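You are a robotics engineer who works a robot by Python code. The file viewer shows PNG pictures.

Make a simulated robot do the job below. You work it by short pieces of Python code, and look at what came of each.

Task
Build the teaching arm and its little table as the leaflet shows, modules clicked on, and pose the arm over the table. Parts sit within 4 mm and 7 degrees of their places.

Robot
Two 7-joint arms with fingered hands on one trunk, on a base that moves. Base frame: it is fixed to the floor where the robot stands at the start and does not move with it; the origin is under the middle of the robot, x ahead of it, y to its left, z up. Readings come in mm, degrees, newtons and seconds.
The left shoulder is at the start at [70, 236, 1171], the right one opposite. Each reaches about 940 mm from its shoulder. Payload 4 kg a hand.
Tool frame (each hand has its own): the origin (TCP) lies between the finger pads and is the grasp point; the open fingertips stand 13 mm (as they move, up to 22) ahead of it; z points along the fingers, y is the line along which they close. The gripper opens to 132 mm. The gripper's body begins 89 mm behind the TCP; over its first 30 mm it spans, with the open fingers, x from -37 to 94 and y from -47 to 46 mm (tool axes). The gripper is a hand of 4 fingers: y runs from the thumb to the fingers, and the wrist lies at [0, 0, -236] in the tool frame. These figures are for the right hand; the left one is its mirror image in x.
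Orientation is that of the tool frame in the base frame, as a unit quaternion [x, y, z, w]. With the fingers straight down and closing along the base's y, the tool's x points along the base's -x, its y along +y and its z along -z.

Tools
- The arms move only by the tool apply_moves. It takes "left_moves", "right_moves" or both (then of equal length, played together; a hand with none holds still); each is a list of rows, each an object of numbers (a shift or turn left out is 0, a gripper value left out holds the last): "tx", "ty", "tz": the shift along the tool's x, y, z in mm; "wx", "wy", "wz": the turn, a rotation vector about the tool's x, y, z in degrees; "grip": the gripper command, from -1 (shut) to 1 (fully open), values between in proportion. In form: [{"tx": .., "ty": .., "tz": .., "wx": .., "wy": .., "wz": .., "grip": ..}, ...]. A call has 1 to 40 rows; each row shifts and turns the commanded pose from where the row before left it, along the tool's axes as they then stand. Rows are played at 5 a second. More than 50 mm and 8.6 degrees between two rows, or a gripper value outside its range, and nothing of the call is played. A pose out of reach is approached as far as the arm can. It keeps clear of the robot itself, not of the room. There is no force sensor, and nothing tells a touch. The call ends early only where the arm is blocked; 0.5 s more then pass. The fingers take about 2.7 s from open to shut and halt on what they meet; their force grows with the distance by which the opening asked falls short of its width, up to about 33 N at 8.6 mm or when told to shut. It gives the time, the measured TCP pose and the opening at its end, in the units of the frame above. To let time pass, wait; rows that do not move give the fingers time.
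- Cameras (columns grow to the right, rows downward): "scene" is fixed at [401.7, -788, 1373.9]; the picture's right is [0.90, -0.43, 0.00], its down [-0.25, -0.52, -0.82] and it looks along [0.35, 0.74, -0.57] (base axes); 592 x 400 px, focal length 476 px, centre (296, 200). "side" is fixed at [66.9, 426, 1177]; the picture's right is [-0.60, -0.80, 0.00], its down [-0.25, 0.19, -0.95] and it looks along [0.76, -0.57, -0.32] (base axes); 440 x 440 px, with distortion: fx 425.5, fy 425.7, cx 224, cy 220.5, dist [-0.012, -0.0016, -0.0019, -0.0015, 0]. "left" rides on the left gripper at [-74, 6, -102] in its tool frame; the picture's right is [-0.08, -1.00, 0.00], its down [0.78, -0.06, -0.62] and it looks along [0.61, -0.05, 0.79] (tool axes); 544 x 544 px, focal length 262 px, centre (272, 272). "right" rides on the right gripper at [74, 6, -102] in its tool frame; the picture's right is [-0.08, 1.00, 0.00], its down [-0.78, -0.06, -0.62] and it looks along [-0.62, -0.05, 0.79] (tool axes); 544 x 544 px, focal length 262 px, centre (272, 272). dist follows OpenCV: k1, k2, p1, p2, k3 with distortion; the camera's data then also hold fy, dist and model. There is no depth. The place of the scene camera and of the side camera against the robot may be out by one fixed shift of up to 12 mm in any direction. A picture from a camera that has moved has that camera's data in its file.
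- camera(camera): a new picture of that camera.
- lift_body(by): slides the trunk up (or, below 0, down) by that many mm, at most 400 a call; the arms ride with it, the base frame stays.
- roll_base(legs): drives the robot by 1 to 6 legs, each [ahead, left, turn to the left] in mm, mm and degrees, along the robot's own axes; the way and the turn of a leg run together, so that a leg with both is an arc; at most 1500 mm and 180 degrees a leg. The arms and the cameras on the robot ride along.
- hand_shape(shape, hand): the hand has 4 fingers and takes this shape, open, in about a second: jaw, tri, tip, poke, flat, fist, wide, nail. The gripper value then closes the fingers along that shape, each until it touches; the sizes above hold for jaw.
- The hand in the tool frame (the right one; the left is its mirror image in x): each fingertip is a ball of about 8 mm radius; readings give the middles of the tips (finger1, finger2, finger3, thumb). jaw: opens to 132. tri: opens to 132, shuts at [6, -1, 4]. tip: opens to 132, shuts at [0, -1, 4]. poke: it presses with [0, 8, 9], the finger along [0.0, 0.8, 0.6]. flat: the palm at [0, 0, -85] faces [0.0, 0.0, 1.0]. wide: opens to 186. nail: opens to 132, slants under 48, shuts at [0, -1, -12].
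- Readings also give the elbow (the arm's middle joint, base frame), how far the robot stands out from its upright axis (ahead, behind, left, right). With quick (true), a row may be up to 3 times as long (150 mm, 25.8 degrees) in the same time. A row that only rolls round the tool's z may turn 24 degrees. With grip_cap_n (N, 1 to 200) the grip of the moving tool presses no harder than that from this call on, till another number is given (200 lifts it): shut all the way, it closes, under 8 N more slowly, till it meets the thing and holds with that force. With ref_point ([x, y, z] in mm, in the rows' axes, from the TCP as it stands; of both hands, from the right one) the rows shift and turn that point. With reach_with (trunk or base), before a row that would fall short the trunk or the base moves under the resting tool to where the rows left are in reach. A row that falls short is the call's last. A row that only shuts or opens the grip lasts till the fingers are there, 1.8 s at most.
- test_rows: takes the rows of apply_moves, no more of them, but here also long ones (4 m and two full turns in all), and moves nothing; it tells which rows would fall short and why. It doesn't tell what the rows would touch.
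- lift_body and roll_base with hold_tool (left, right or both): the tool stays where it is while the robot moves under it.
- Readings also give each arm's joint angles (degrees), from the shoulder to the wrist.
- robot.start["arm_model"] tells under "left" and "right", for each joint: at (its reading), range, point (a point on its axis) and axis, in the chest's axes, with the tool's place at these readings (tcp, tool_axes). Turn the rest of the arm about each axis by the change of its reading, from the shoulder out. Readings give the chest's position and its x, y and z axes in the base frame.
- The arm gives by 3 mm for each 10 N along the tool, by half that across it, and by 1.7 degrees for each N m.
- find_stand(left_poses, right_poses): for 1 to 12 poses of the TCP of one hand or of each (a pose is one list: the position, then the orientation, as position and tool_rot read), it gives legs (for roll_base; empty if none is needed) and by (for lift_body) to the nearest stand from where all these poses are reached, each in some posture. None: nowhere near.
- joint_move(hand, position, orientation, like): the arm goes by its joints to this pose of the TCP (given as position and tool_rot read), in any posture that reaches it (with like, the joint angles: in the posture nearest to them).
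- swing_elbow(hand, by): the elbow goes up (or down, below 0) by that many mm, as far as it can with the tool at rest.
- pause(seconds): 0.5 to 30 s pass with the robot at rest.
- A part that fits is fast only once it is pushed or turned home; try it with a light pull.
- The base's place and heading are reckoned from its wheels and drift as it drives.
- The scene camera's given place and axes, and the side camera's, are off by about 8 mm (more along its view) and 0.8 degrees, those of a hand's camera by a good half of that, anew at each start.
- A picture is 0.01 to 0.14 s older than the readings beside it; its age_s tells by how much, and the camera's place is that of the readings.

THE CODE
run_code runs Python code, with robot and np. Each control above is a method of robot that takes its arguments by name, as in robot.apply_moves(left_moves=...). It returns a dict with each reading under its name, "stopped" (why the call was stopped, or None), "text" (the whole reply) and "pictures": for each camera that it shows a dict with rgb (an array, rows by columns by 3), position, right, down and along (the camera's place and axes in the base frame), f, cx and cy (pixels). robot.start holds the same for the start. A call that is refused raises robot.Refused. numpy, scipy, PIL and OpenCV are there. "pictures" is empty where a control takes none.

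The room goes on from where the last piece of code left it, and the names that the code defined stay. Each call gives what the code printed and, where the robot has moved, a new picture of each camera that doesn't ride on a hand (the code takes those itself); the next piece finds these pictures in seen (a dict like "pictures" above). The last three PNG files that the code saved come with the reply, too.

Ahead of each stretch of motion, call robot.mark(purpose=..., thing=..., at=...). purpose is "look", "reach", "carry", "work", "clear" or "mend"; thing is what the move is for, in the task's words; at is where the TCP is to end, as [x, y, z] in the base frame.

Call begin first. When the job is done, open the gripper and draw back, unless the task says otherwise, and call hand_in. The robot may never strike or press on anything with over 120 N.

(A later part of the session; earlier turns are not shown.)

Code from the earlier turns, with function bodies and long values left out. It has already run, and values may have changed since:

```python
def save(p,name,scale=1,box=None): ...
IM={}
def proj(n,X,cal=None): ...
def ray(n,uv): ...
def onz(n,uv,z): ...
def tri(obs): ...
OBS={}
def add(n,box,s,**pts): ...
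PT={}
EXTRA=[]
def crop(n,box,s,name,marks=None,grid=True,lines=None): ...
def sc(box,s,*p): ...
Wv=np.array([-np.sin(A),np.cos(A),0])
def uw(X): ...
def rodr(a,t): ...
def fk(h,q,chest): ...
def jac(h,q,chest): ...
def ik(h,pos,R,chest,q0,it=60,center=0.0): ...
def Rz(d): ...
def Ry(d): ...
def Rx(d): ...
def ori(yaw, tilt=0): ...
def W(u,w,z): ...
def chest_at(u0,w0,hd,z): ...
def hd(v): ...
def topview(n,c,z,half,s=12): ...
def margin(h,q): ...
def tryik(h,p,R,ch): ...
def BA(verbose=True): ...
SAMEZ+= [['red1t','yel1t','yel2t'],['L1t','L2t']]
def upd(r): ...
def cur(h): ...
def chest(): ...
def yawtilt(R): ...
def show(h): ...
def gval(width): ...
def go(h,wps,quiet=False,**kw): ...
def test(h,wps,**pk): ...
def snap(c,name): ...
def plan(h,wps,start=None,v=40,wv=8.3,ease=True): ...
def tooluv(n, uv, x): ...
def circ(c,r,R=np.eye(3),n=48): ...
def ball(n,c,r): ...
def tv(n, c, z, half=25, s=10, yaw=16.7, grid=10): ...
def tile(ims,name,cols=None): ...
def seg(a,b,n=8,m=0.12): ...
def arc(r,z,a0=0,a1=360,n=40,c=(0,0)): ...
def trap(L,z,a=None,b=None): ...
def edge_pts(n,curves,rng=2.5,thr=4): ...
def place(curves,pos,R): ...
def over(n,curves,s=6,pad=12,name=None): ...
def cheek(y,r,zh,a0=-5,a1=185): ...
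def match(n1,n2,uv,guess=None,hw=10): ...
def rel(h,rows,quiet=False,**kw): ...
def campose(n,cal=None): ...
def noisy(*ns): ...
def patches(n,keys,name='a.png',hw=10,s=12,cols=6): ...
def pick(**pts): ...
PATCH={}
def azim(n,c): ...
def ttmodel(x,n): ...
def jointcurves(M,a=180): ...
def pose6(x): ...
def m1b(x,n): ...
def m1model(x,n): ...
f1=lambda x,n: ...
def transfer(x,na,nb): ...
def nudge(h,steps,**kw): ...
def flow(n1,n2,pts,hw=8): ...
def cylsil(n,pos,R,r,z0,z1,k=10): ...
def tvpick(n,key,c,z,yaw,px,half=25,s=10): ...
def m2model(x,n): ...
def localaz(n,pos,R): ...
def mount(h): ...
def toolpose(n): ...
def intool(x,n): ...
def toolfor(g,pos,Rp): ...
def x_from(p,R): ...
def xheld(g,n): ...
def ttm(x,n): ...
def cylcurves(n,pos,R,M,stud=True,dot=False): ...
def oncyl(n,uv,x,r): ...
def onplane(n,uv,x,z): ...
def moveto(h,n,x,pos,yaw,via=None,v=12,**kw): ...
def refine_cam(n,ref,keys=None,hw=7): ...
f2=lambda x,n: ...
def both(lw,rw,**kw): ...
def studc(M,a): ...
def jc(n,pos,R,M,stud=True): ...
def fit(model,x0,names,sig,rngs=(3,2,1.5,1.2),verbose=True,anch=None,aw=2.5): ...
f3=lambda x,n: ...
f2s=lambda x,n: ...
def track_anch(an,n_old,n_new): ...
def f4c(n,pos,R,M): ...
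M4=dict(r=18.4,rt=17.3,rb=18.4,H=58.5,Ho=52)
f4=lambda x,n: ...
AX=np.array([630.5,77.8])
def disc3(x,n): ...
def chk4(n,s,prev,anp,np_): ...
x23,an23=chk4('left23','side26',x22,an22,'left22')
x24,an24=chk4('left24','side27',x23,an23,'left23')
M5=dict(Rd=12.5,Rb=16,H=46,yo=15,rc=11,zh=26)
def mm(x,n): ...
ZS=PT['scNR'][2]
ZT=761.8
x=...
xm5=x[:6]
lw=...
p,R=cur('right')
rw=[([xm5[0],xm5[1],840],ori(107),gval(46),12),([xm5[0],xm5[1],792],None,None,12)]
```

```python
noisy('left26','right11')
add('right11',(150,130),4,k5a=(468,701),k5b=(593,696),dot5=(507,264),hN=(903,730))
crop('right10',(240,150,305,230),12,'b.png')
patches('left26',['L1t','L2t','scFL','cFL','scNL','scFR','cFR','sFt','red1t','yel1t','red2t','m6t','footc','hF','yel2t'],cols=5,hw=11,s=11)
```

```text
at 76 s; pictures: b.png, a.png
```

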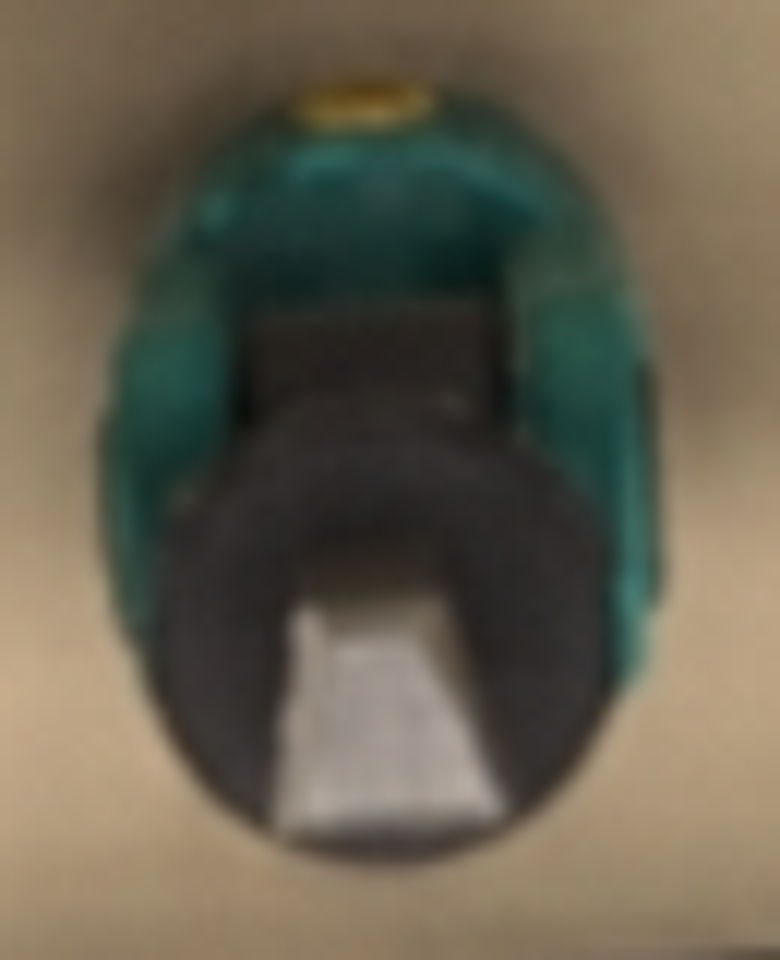

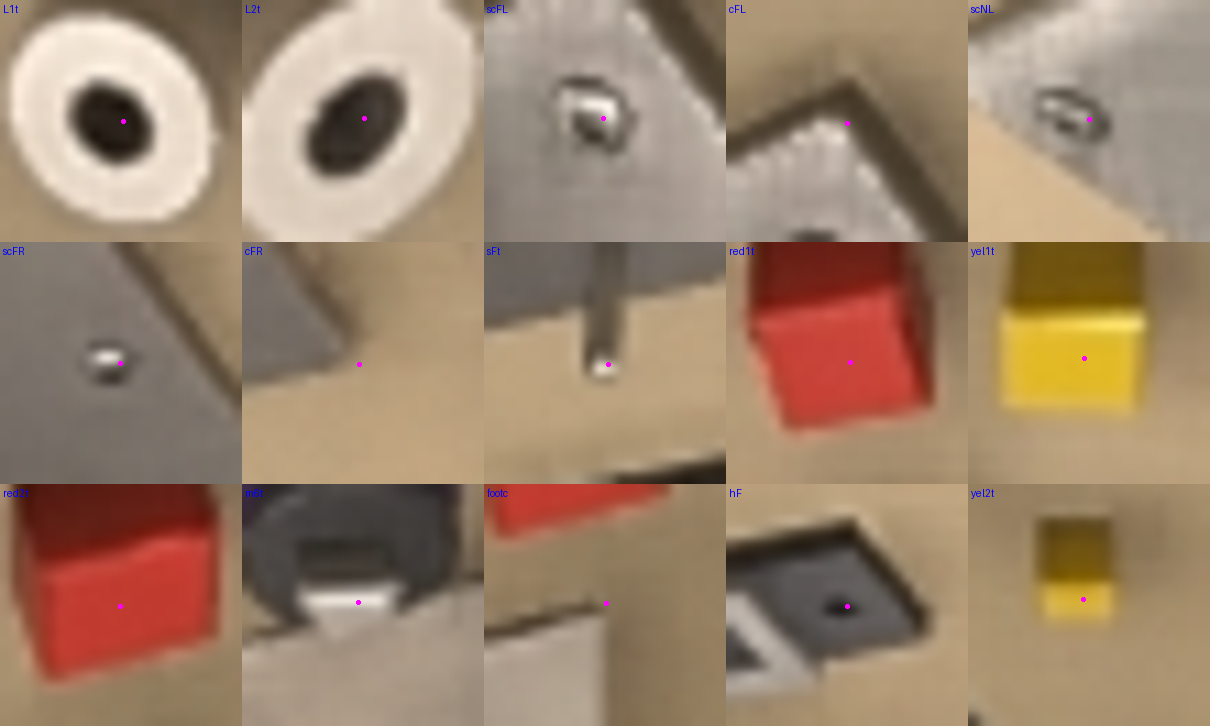

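```python
pick(L1t=(111,122),L2t=(356,124),scFL=(594,118),cFL=(838,114),scNL=(1073,119),scFR=(108,364),cFR=(350,359),sFt=(603,367),red1t=(842,359),yel1t=(1072,362),red2t=(128,605),m6t=(349,612),footc=(604,609),hF=(841,606),yel2t=(1077,601))
add('right10',(240,150),12,k5a=(272,838),k5b=(512,822),dot5=(362,105))
OBS['dot5']['scene0']=sc((230,230),6,680,398)
SAMEZ.append(['k5a','k5b']); EXTRA[:]=[]
BA(['scNR','k5a','k5b','dot5','red1t','m6t'])
ZT=PT['red1t'][2]-16; print(ZT)
x=fit(mm,[*PT['m5t'][:2],ZT,287,0,0,13,16.5,46,15],['right10','right11','scene0','side0'],[2,2,.2,.1,.01,.01,2,2,2,2],rngs=(4,3,2,1.5)); xm5=x[:6]
M5.update(Rd=x[6],Rb=x[7],H=x[8],yo=x[9]); f5=lambda x,n: jc(n,*pose6(x),M5,stud=False)
print(hd(PT['k5b']-PT['k5a'])+90,hd(PT['dot5']-xm5[:3]))
p,R=pose6(xm5); LOC5={k:R.T@(PT[k]-p) for k in ['k5a','k5b','dot5']}; print(LOC5)
print(intool(xm5,'right11')[0]); over('right11',f5(xm5,'right11'),name='a.png')
```

```text
scNR [578.6 -84.5 769.1] [ 529.9 -247.2  769.1] {'scene0': 0.2, 'side0': 0.2, 'right0': 0.1, 'left0': 0.3, 'left1': 0.4, 'left5': 0.1, 'left9': 0.3, 'left12': 0.2, 'right5': 0.3, 'right10': 0.2}
m6t [867.9  36.1 796.2] [ 841.7 -214.8  796.2] {'scene0': 0.6, 'side0': 0.4, 'left2': 0.6, 'left21': 0.1, 'left26': 0.5}
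red1t [799.4  84.8 777.5] [ 790.1 -148.5  777.5] {'left1': 0.3, 'scene0': 0.1, 'side0': 0.1, 'left2': 0.3, 'left21': 0.1, 'left26': 0.3}
k5a [ 729.8 -270.   816.2] [ 621.4 -468.3  816.2] {'right11': 0.3, 'right10': 0.5}
k5b [ 718.1 -273.4  816.3] [ 609.3 -468.3  816.3] {'right11': 0.2, 'right10': 0.3}
dot5 [ 730.9 -293.6  765.7] [ 615.7 -491.2  765.7] {'right11': 0.2, 'right10': 0.3, 'scene0': 0.2}
scene [2.17, -3.85, 9.0, 0.0, -0.2, -1.25]
side [1.27, 3.37, -22.49, -0.75, -0.5, -0.37]
left [3.53, -0.11, -5.52, 0.0, -0.1, 0.02]
right [-0.56, 1.97, 8.24, -0.1, -0.33, 0.13]
drift [-4.7, 7.37, 0.04, -0.01, 0.03, 0.78]
761.4863518910162
fit [725.89, -277.88, 761.23, 286.99, 0.0, -0.0, 12.48, 16.67, 48.02, 15.03] sd [0.06, 0.16, 0.28, 0.1, 0.01, 0.01, 0.13, 0.17, 0.45, 0.08] rms 0.5 anch []
286.3799855723206 287.6225815957026
{'k5a': array([-6.4,  6.1, 55. ]), 'k5b': array([-6.5, -6.1, 55. ]), 'dot5': array([16.5,  0.2,  4.4])}
[ 2.1  2.3 30. ]
at 76 s; pictures: a.png
```

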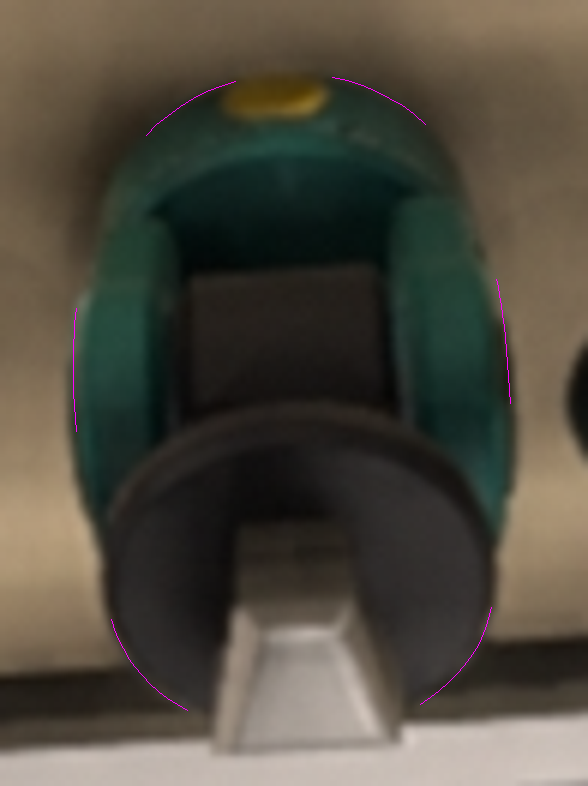

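```python
rel('right',[dict(tx=2.0,ty=2.6,grip=gval(38)),dict(grip=gval(17))])
snap('right','right12'); tile([crop(n,(200,170,360,330),4,None) for n in ['right11','right12']],'a.png')
```

```text
right t 77.5 stopped None uw [ 615.7 -475.2  789.1] yaw/tilt/roll [107.09, -0.05, -0.32] w 27.0 
  q [106.3, 42.8, -124.6, 132.6, -64.7, -6.7, -4.7] elbow [ 582.2 -726.2 1228.7] chest z 1170.1 
  tips [[22.6, 91.3, -3.5], [-0.8, 19.7, 4.0], [-22.8, 90.5, -2.8], [-0.1, -21.0, 2.3]]
at 77 s; pictures: scene, side, a.png
```

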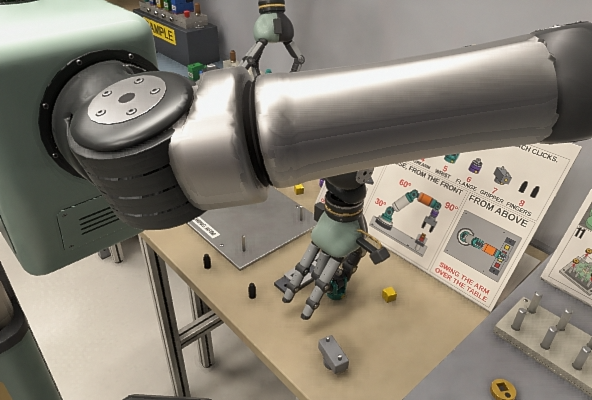

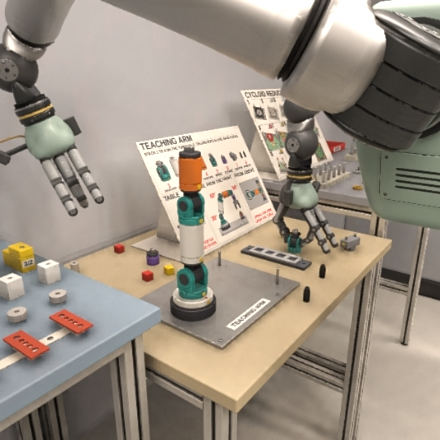

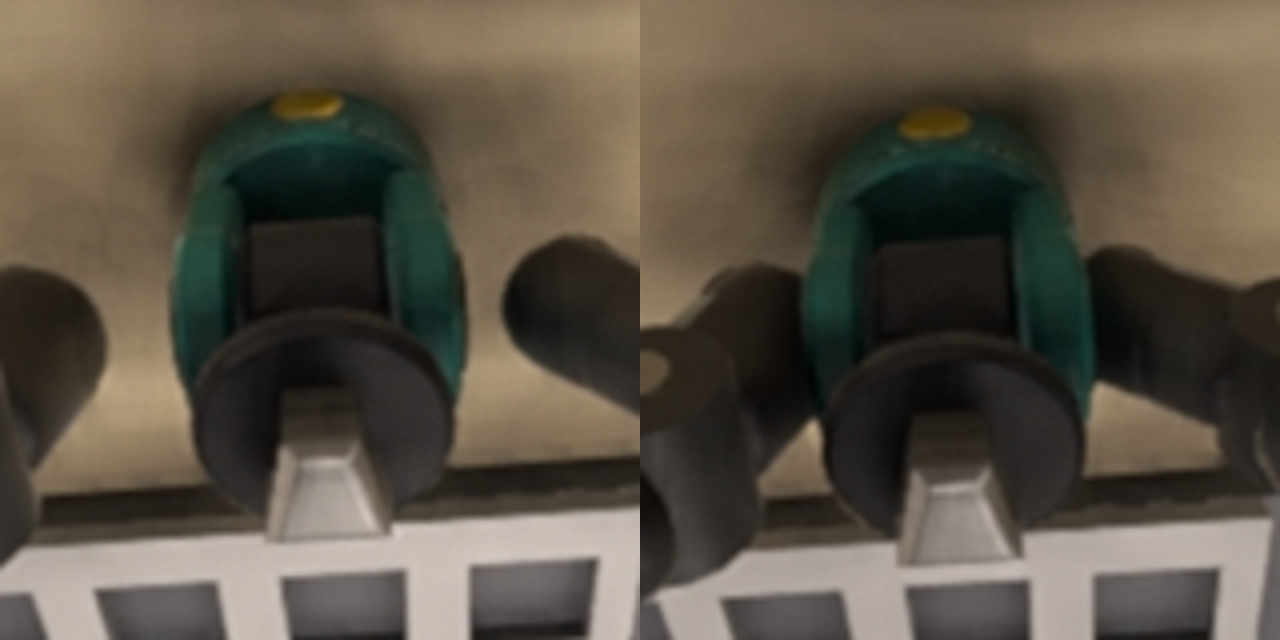

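```python
Z4=1057.3
robot.mark(purpose="carry",thing="wrist module",at=[AX[0],AX[1],Z4+29])
p,R=cur('right')
wps=[(p+[0,0,15],None,None,15),(W(616,-468,850),ori(100),None),(W(620,-390,985),ori(58),None,45),(W(624,-260,1112),ori(20),None,45),([*AX,1110],ori(16.8),None)]
test('right',wps)
go('right',wps)
snap('right','right13'); snap('side','side30'); crop('right13',(0,0,544,544),2,'r.png'); crop('side30',(140,70,250,225),6,'a.png')
```

```text
19 rows: every row is in reach
right fingertips at the last pose, as now bent (base frame): [[582.0, 160.0, 1113.0], [625.0, 98.0, 1107.0], [626.0, 172.0, 1113.0], [637.0, 58.0, 1109.0]]
right t 82.4 stopped None uw [ 626.8 -105.6 1109.4] yaw/tilt/roll [16.8, -0.26, -0.19] w 27.1 
  q [138.7, -14.2, -98.0, 79.9, -77.1, 49.8, 97.4] elbow [ 532.  -395.4 1417.7] chest z 1171.2 
  tips [[22.8, 78.3, 4.4], [-0.8, 19.7, 4.0], [-23.5, 77.9, 2.9], [-0.1, -21.0, 2.3]]
at 82 s; pictures: scene, side, r.png, a.png
```

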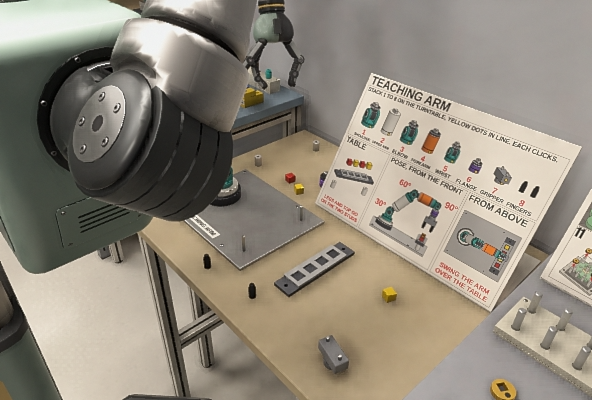

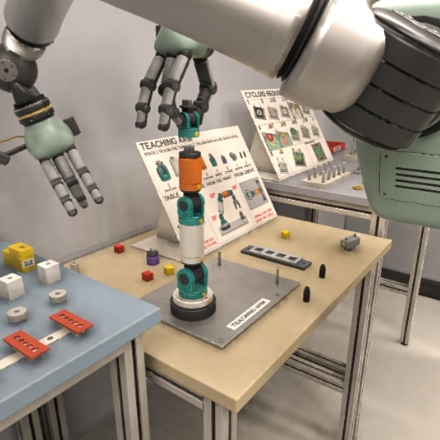

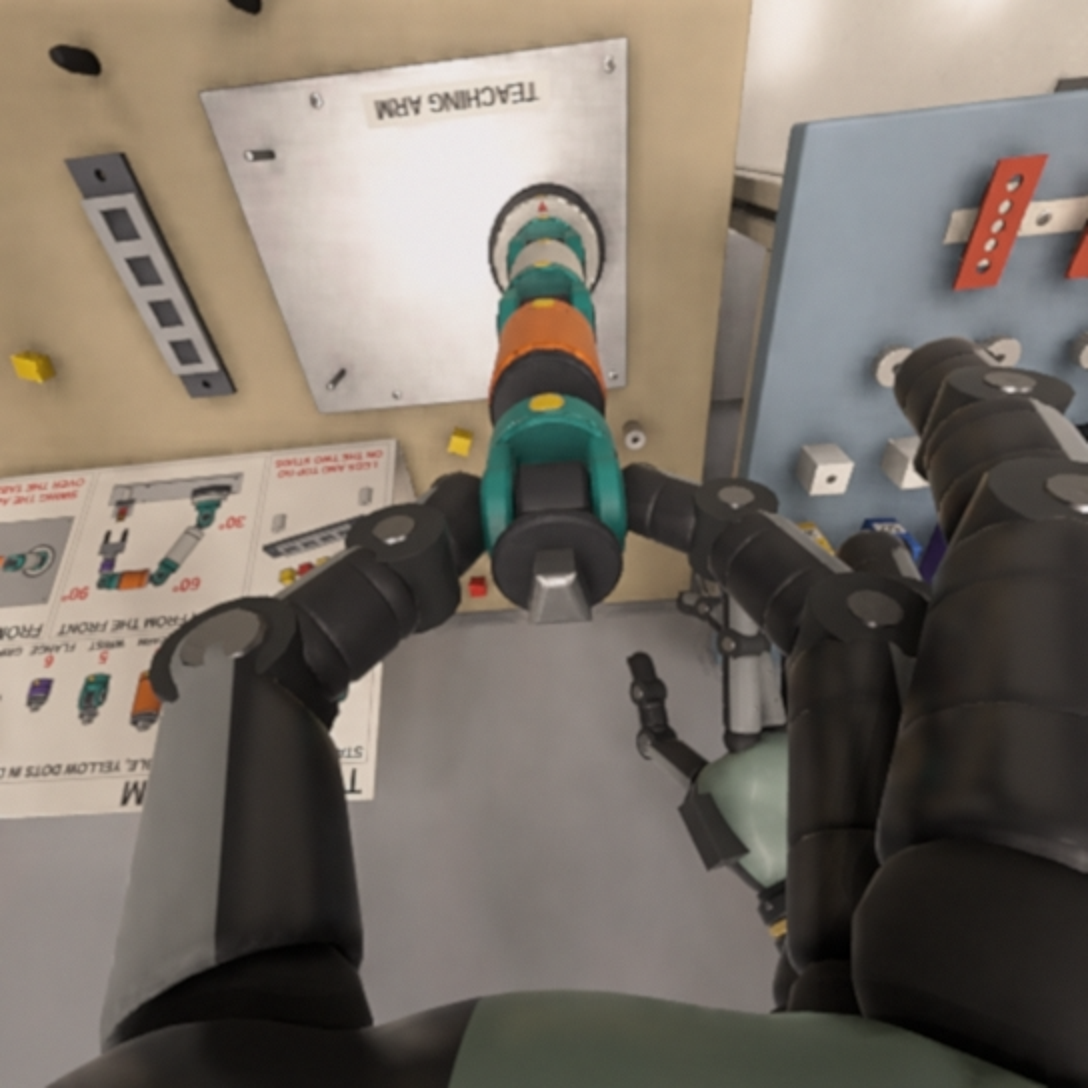

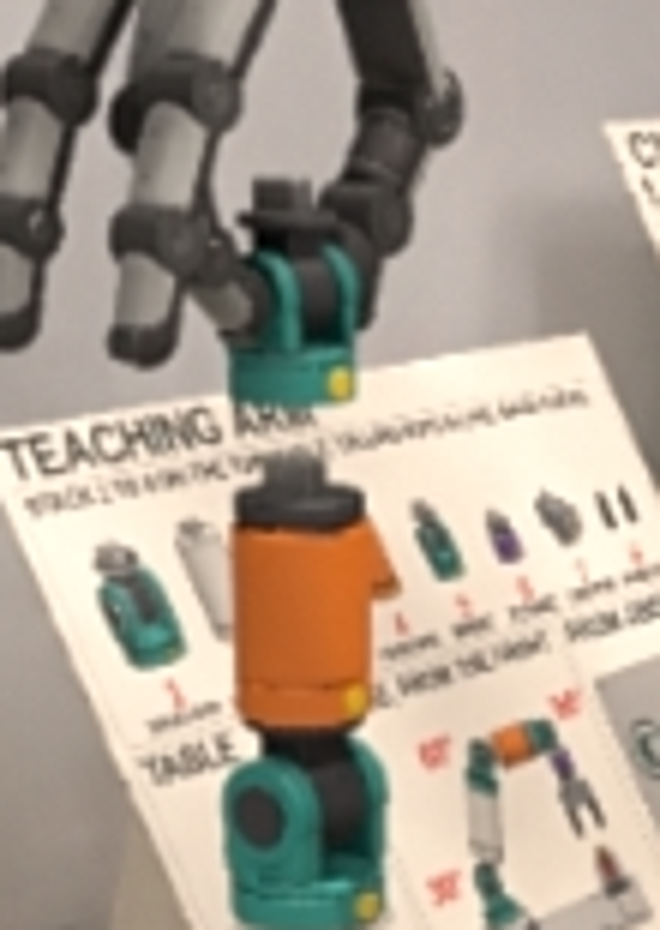

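```python
noisy('right13')
patches('right13',['scNL','cNL','cNR','scNR','sNt','sFt','hN','hF','ttarrow','L1t','red2t','yel1t','yel2t','scFR','scFL'],cols=5,hw=10,s=12)
crop('right13',(230,130,325,320),5.5,'b.png')
```

```text
at 82 s; pictures: a.png, b.png
```

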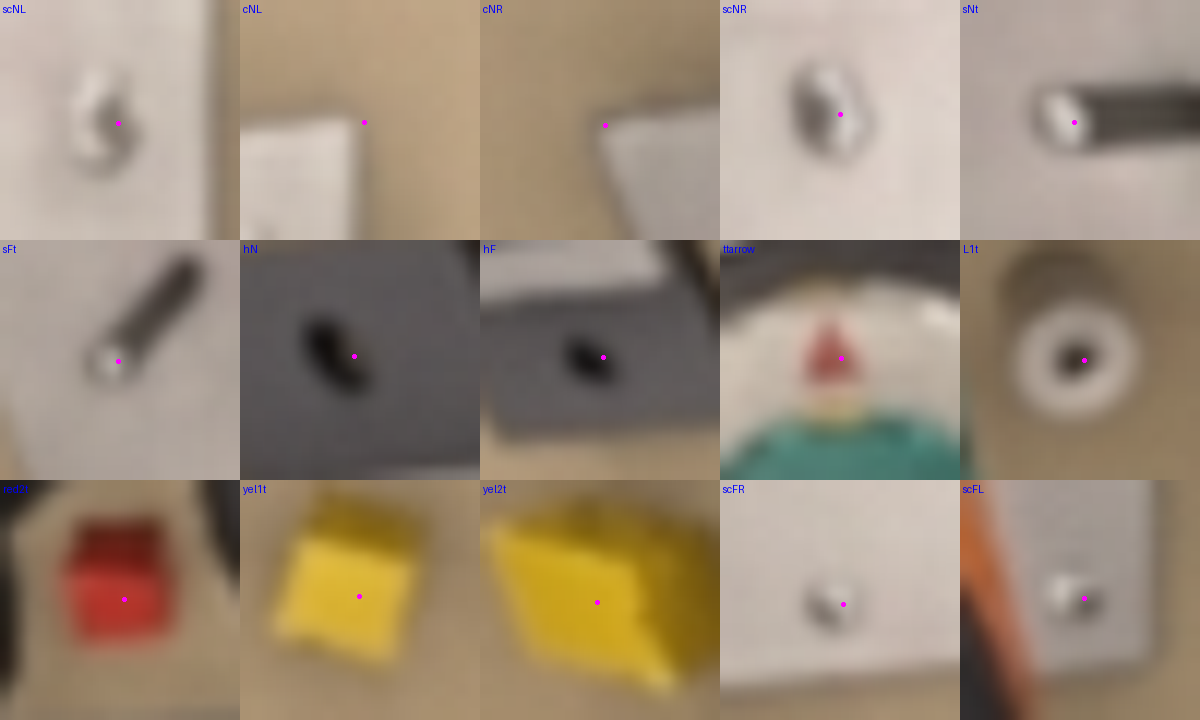

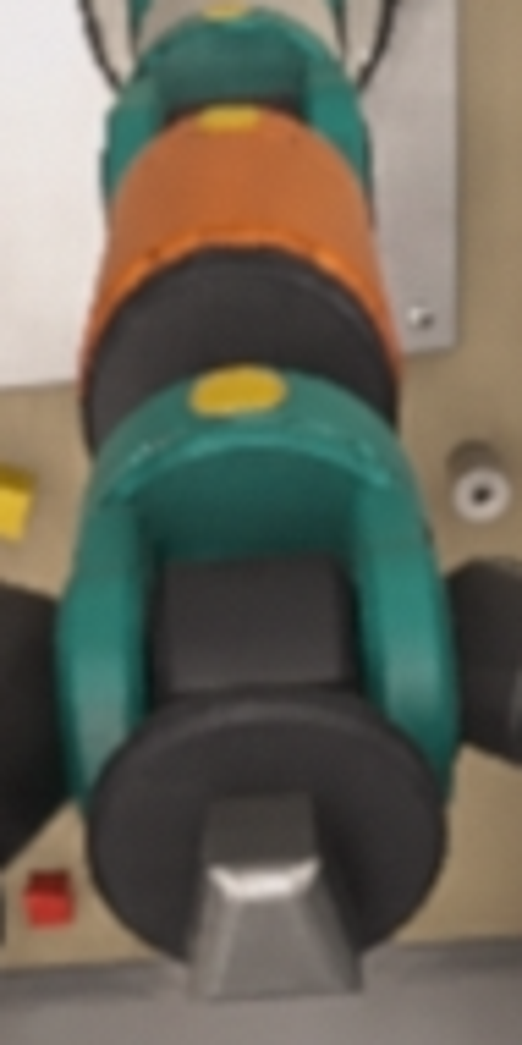

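```python
pick(scNL=(105,123),cNL=(356,115),cNR=(597,121),scNR=(825,111),sNt=(1060,119),sFt=(110,363),hN=(336,356),hF=(591,360),ttarrow=(831,360),L1t=(1076,361),red2t=(119,606),yel1t=(346,600),yel2t=(581,601),scFR=(835,604),scFL=(1074,599))
BA(['scNR','ttarrow'])
an13=[('right13',LOC5[k],sc((230,130),5.5,*q)) for k,q in dict(k5a=(190,999),k5b=(363,991),dot5=(238,391)).items()]
x13=fit(f5,[*AX,1082,197,0,0],['right13','side30'],[3,3,3,4,3,3],anch=an13+[('side30',LOC5['dot5'],sc((140,70),6,341,383))])
def f4s(x,n):
    pos,R=pose6(x); a=localaz(n,pos,R)
    cs=cylsil(n,pos,R,M4['r'],4,50,12)+[arc(M4['rb'],0,a-60,a+60,16)]
    if IM[n][0]!='side': cs+=[arc(x[6],x[7],a-70,a+70,20)]
    else: cs+=cylsil(n,pos,R,x[6],54,58.5,4)
    return place(cs,pos,R)
xs4=fit(f4s,[*AX,997.3,197,0,0,17.2,52.5],['right13','side30','side29'],[1,1,1,.01,1,1,.5,1])
p,R=pose6(xs4); top4=p+R@[0,0,60]; print('top4',top4)
tile([over('right13',f5(x13,'right13')+f4s(xs4,'right13'),s=5),over('side30',f5(x13,'side30')+f4s(xs4,'side30'),s=11)],'a.png')
```

```text
scNR [578.5 -84.5 769.1] [ 529.9 -247.2  769.1] {'scene0': 0.2, 'side0': 0.2, 'right0': 0.1, 'left0': 0.3, 'left1': 0.4, 'left5': 0.2, 'left9': 0.3, 'left12': 0.2, 'right5': 0.2, 'right10': 0.1, 'right13': 0.2}
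ttarrow [601.4  68.6 802.8] [ 595.8 -107.1  802.8] {'left1': 0.2, 'scene0': 0.2, 'side0': 0.3, 'left12': 0.1, 'right5': 0.0, 'left21': 0.2, 'right13': 0.2}
scene [2.16, -3.81, 9.1, 0.0, -0.2, -1.25]
side [1.49, 3.39, -22.46, -0.75, -0.51, -0.36]
left [3.55, -0.1, -5.53, 0.0, -0.1, 0.02]
right [-0.59, 1.88, 8.4, -0.11, -0.29, 0.14]
drift [-4.75, 7.28, 0.06, -0.01, 0.03, 0.79]
fit [629.16, 78.96, 1082.1, 197.38, -0.37, -0.45] sd [0.1, 0.14, 0.21, 0.47, 0.22, 0.3] rms 0.56 anch [-0.2, -0.2, 0.1, -0.6, -0.0, -0.1, 0.2, 1.2]
fit [629.22, 77.7, 997.5, 197.0, 0.08, 0.45, 17.54, 52.51] sd [0.13, 0.14, 0.21, 0.01, 0.19, 0.26, 0.14, 0.68] rms 0.36 anch []
top4 [ 629.7   77.6 1057.5]
at 82 s; pictures: a.png
```

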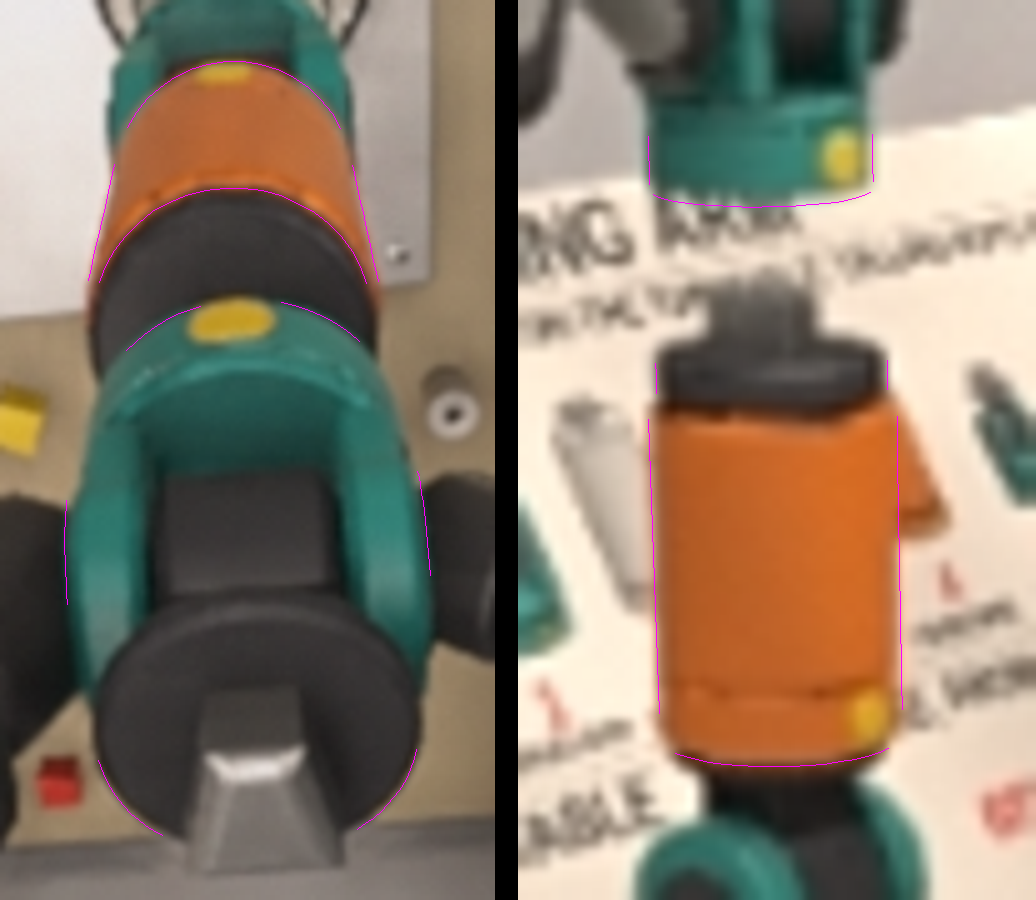

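```python
g5=intool(x13,'right13')
moveto('right','right13',x13,[629.7,77.6,1067.5],196.8,v=8)
K13=['scNL','cNL','cNR','scNR','sNt','sFt','hN','hF','ttarrow','L1t','red2t','yel1t','scFR']
def chk5(n,s,prev,anp,np_):
    snap('right',n); snap('side',s); refine_cam(n,'right13',K13)
    an=track_anch(anp,np_,n); x=fit(f5,transfer(prev,np_,n),[n,s],[.7,.7,1,1,1,1],anch=an); print('tool',toolpose(n)[0]); return x,an
x14,an14=chk5('right14','side31',x13,an13,'right13')
xs=fit(f4s,xs4,['right14','side31'],[1,1,.3,.01,.1,.1,.01,.01]); p,R=pose6(xs); print('top4',p+R@[0,0,60])
tile([over('right14',f5(x14,'right14')+f4s(xs,'right14'),s=5),over('side31',f5(x14,'side31')+f4s(xs,'side31'),s=11)],'a.png')
```

```text
right t 83.1 stopped None uw [ 627.1 -106.4 1095.4] yaw/tilt/roll [16.21, -0.57, 0.08] w 27.1 
  q [138.0, -13.3, -99.4, 82.6, -73.4, 49.3, 100.9] elbow [ 536.4 -398.6 1410.4] chest z 1171.1 
  tips [[22.8, 78.3, 4.4], [-0.8, 19.7, 4.0], [-23.5, 77.9, 2.9], [-0.1, -21.0, 2.3]]
cam 13 [-0.14, -0.18, -0.39, 0.1, 0.03, -0.09] res [0.5, 0.2, 0.6, 0.1, 0.4, 0.4, 0.2, 0.3, 0.4, 0.4, 0.5, 0.0, 0.3]
fit [630.28, 76.91, 1067.37, 196.53, -0.27, -0.12] sd [0.1, 0.14, 0.19, 0.42, 0.2, 0.25] rms 0.46 anch [0.1, 0.0, 0.1, -0.8, 0.1, -0.2]
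tool [ 631.2   76.6 1095.7]
fit [629.48, 77.58, 997.43, 197.0, 0.02, 0.44, 17.54, 52.51] sd [0.1, 0.09, 0.21, 0.01, 0.1, 0.08, 0.01, 0.01] rms 0.34 anch []
top4 [ 629.9   77.6 1057.4]
at 83 s; pictures: scene, side, a.png
```

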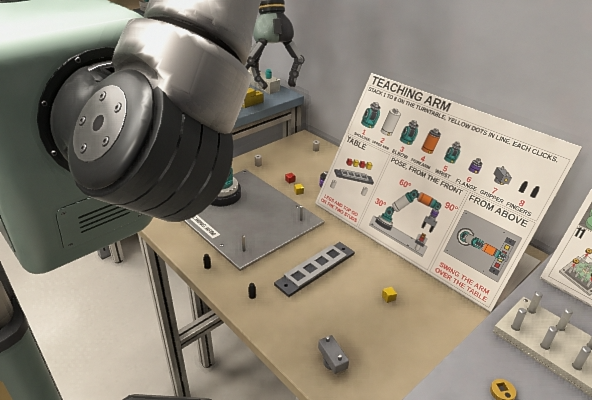

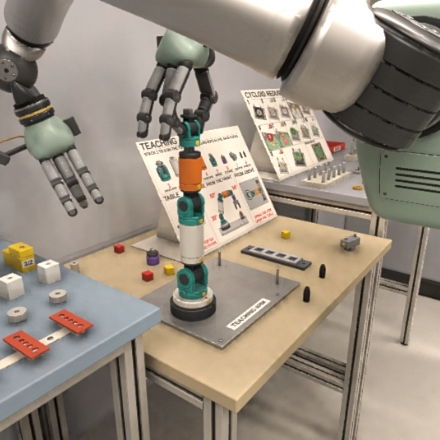

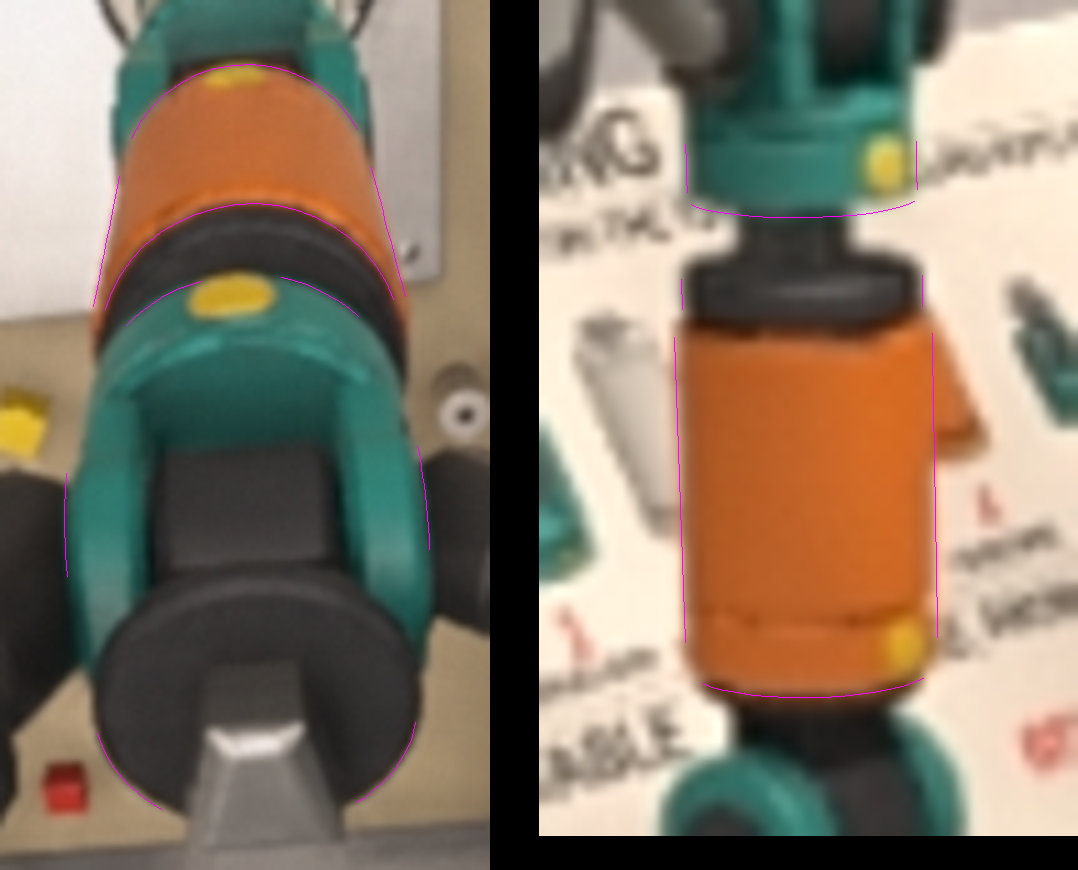

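```python
nudge('right',[([-0.5,0.5,-1.5],0.2,3),([0,0,-10],0,3)],ease=False)
x15,an15=chk5('right15','side32',x14,an14,'right14')
tile([crop(n,(165,100,220,190),10,None) for n in ['side31','side32']],'a.png')
```

```text
right t 84.6 stopped None uw [ 625.3 -107.2 1084.9] yaw/tilt/roll [16.44, -0.53, 0.31] w 27.5 
  q [138.6, -13.1, -101.4, 84.6, -68.9, 49.3, 103.9] elbow [ 534.4 -401.8 1413.3] chest z 1171.2 
  tips [[22.8, 78.3, 4.4], [-0.8, 19.7, 4.0], [-23.5, 77.9, 2.9], [0.3, -19.6, 2.1]]
cam 11 [-0.11, 0.2, -0.88, -0.02, -0.03, -0.11] res [0.1, 0.3, 1.3, 0.2, 0.1, 0.1, 0.1, 0.3, 0.1, 0.4, 0.2]
fit [629.8, 78.22, 1056.3, 195.98, -0.46, 1.07] sd [0.1, 0.13, 0.22, 0.46, 0.21, 0.34] rms 0.74 anch [-0.5, -0.2, 0.9, -2.0, 0.0, -0.1]
tool [ 630.4   77.6 1085.3]
at 85 s; pictures: scene, side, a.png
```

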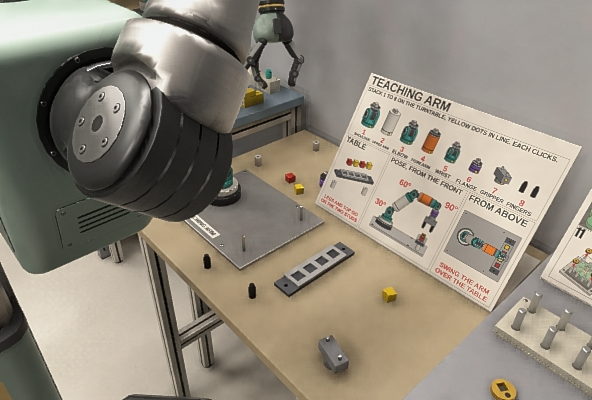

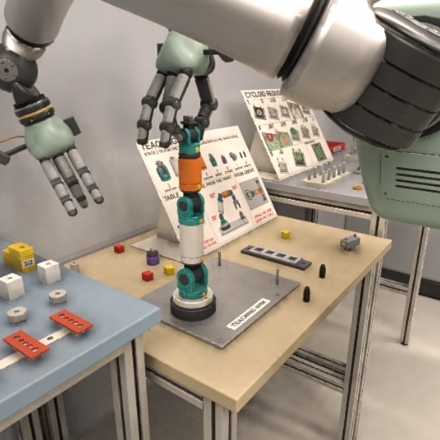

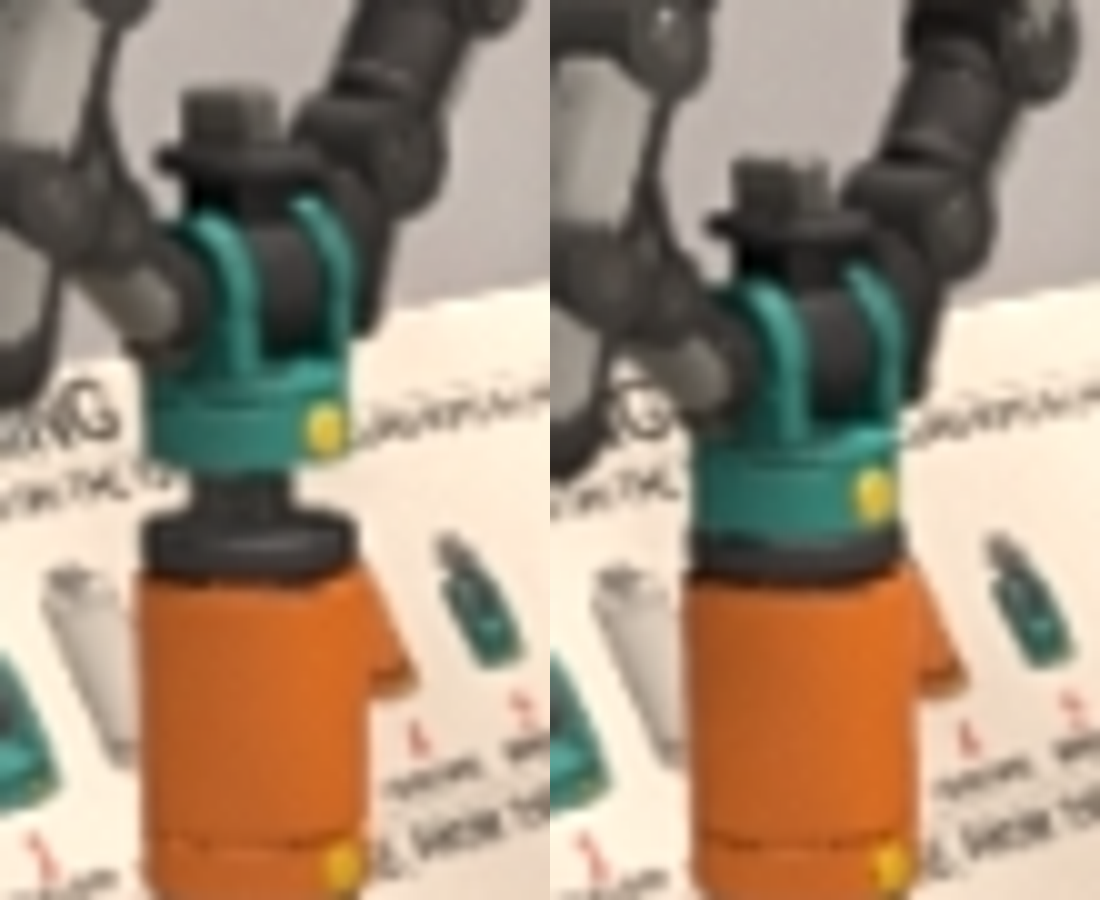

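```python
robot.mark(purpose="work",thing="wrist module",at=[630,77,1084])
nudge('right',[([0,0,-4.5],0,2.3)],ease=False); snap('side','side33'); snap('right','right16'); refine_cam('right16','right13',K13); print(toolpose('right16')[0])
nudge('right',[([0,0,9.5],0,3.3)],ease=False); snap('side','side34'); snap('right','right17'); refine_cam('right17','right13',K13); print(toolpose('right17')[0])
tile([crop(n,(165,100,220,190),10,None) for n in ['side33','side34']],'a.png')
```

```text
right t 85.1 stopped None uw [ 625.  -107.3 1084.4] yaw/tilt/roll [16.21, -0.5, 0.53] w 27.5 
  q [138.4, -13.0, -101.3, 84.8, -68.9, 49.0, 104.1] elbow [ 535.3 -403.2 1412.9] chest z 1170.4 
  tips [[22.8, 78.3, 4.4], [-0.8, 19.7, 4.0], [-23.5, 77.9, 2.9], [0.3, -19.6, 2.1]]
cam 11 [-0.1, 0.33, -0.92, -0.01, -0.03, -0.14] res [0.0, 0.5, 1.7, 0.3, 0.1, 0.1, 0.1, 0.3, 0.2, 0.6, 0.2]
[ 630.1   77.4 1085. ]
right t 86.1 stopped None uw [ 626.4 -107.1 1086.5] yaw/tilt/roll [16.32, -0.66, 0.21] w 27.1 
  q [138.6, -13.0, -101.2, 84.7, -69.2, 49.4, 103.8] elbow [ 536.1 -401.7 1415.7] chest z 1170.1 
  tips [[22.8, 78.3, 4.4], [-0.8, 19.7, 4.0], [-23.5, 77.9, 2.9], [0.3, -19.6, 2.1]]
cam 11 [-0.21, 0.11, -0.77, 0.03, -0.08, -0.05] res [0.1, 0.0, 1.0, 0.1, 0.1, 0.4, 0.1, 0.5, 0.3, 0.4, 0.2]
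[ 629.9   77.6 1086. ]
at 86 s; pictures: scene, side, a.png
```

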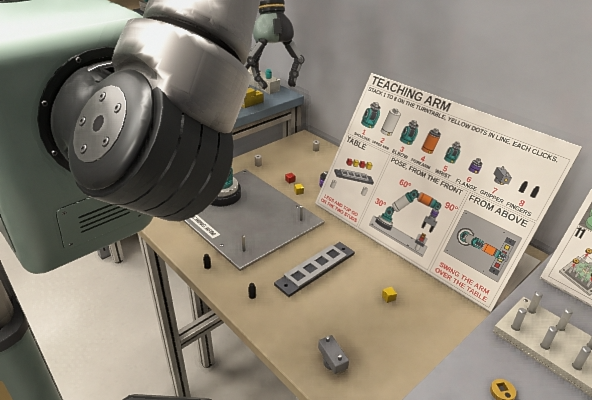

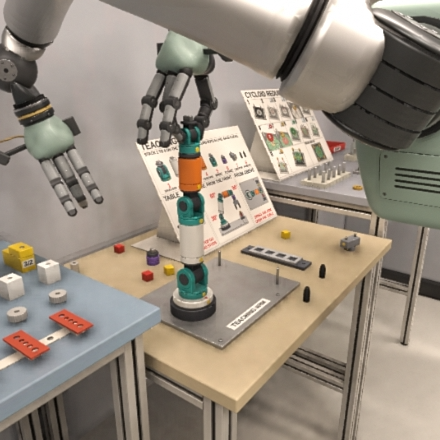

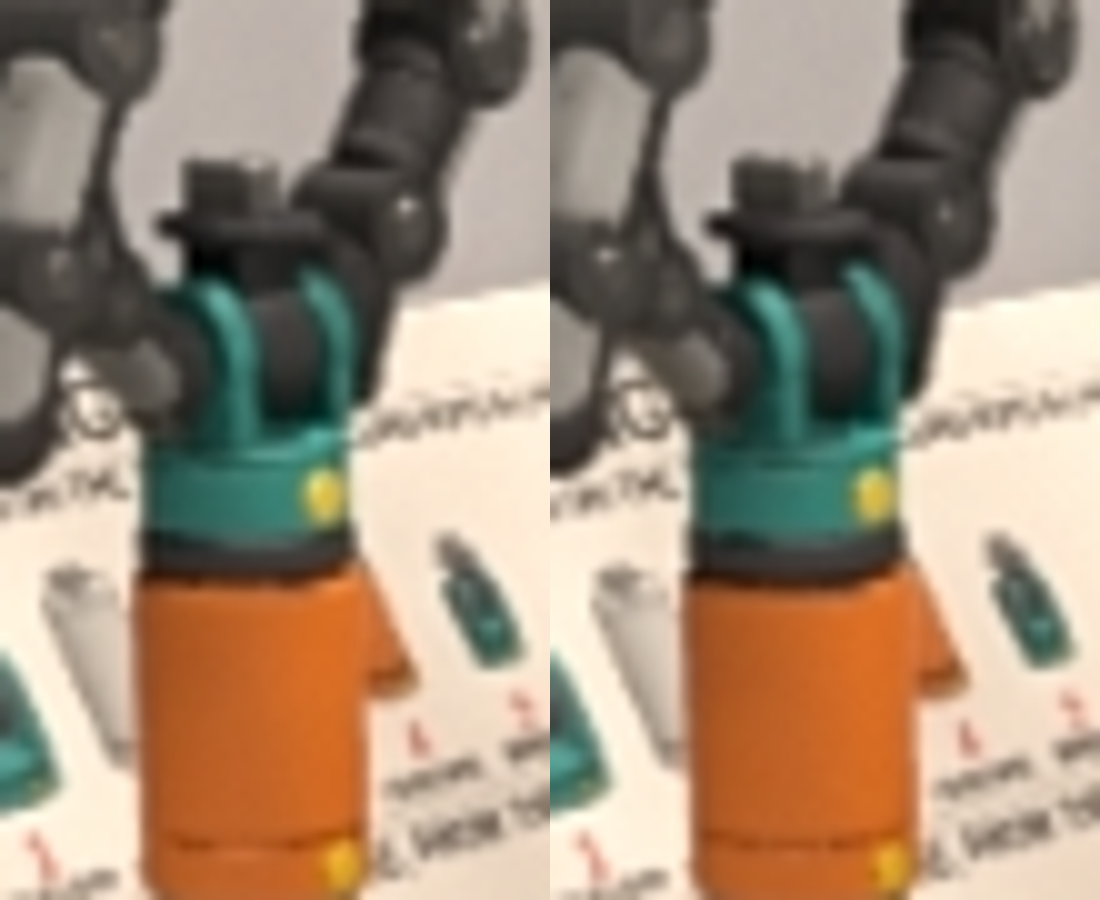

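```python
robot.mark(purpose="clear",thing="wrist module",at=[630,77,1140])
rel('right',[dict(tz=3.0,grip=gval(40))],quiet=True)
upd(robot.hand_shape(shape='jaw',hand='right')); show('right')
p,R=cur('right')
rw=[(p+[0,0,50],None,None),(p+[0,0,55]-Wv*110,ori(30),gval(50)),(W(625,-390,1030),ori(85),None)]
m6=PT['m6t'].copy()
lw=[([m6[0],m6[1],835],ori(80,-20),gval(44),22)]
both(lw,rw,test=True)
robot.mark(purpose="reach",thing="flange module",at=[m6[0],m6[1],781])
both(lw,rw)
snap('left','left27'); snap('side','side35'); crop('left27',(0,0,544,544),2,'l.png'); crop('side35',(100,150,220,290),6,'a.png')
```

```text
right t 87.7 stopped None uw [ 626.7 -107.  1086.4] yaw/tilt/roll [16.32, -0.55, 0.19] w 126.4 
  q [138.7, -13.2, -101.3, 84.5, -69.3, 49.4, 103.7] elbow [ 530.8 -401.9 1411.2] chest z 1169.8 
  tips [[22.6, 74.4, 5.1], [0.2, 72.5, 5.8], [-23.2, 74.5, 5.3], [0.2, -72.1, 4.8]]
13 every row is in reach
left fingertips at the last pose, as now bent (base frame): [[771.0, 79.0, 838.0], [835.0, 40.0, 829.0], [764.0, 36.0, 852.0], [900.0, 28.0, 830.0]]
right fingertips at the last pose, as now bent (base frame): [[636.0, -210.0, 1025.0], [639.0, -188.0, 1024.0], [639.0, -165.0, 1025.0], [783.0, -200.0, 1025.0]]
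left t 90.8 stopped None uw [ 840.4 -216.2  834.5] yaw/tilt/roll [79.95, -19.94, 0.04] w 43.5 
  q [101.5, 15.4, -120.7, 70.5, -55.6, 36.5, -56.2] elbow [ 639.6   27.1 1223.5] chest z 1170.0 
  tips [[-22.7, 101.8, -11.9], [-0.2, 30.1, 4.9], [23.3, 101.9, -10.8], [-0.7, -31.3, 2.5]]
right t 90.8 stopped None uw [ 624.4 -391.2 1029.3] yaw/tilt/roll [85.06, -0.01, 0.16] w 50.6 
  q [147.9, 28.0, -121.5, 130.3, -56.5, 37.5, 31.8] elbow [ 495.5 -651.1 1430.8] chest z 1170.0 
  tips [[23.0, 33.1, 4.9], [0.0, 33.6, 5.5], [-23.5, 33.4, 5.5], [-0.2, -34.9, 2.5]]
at 91 s; pictures: scene, side, l.png, a.png
```

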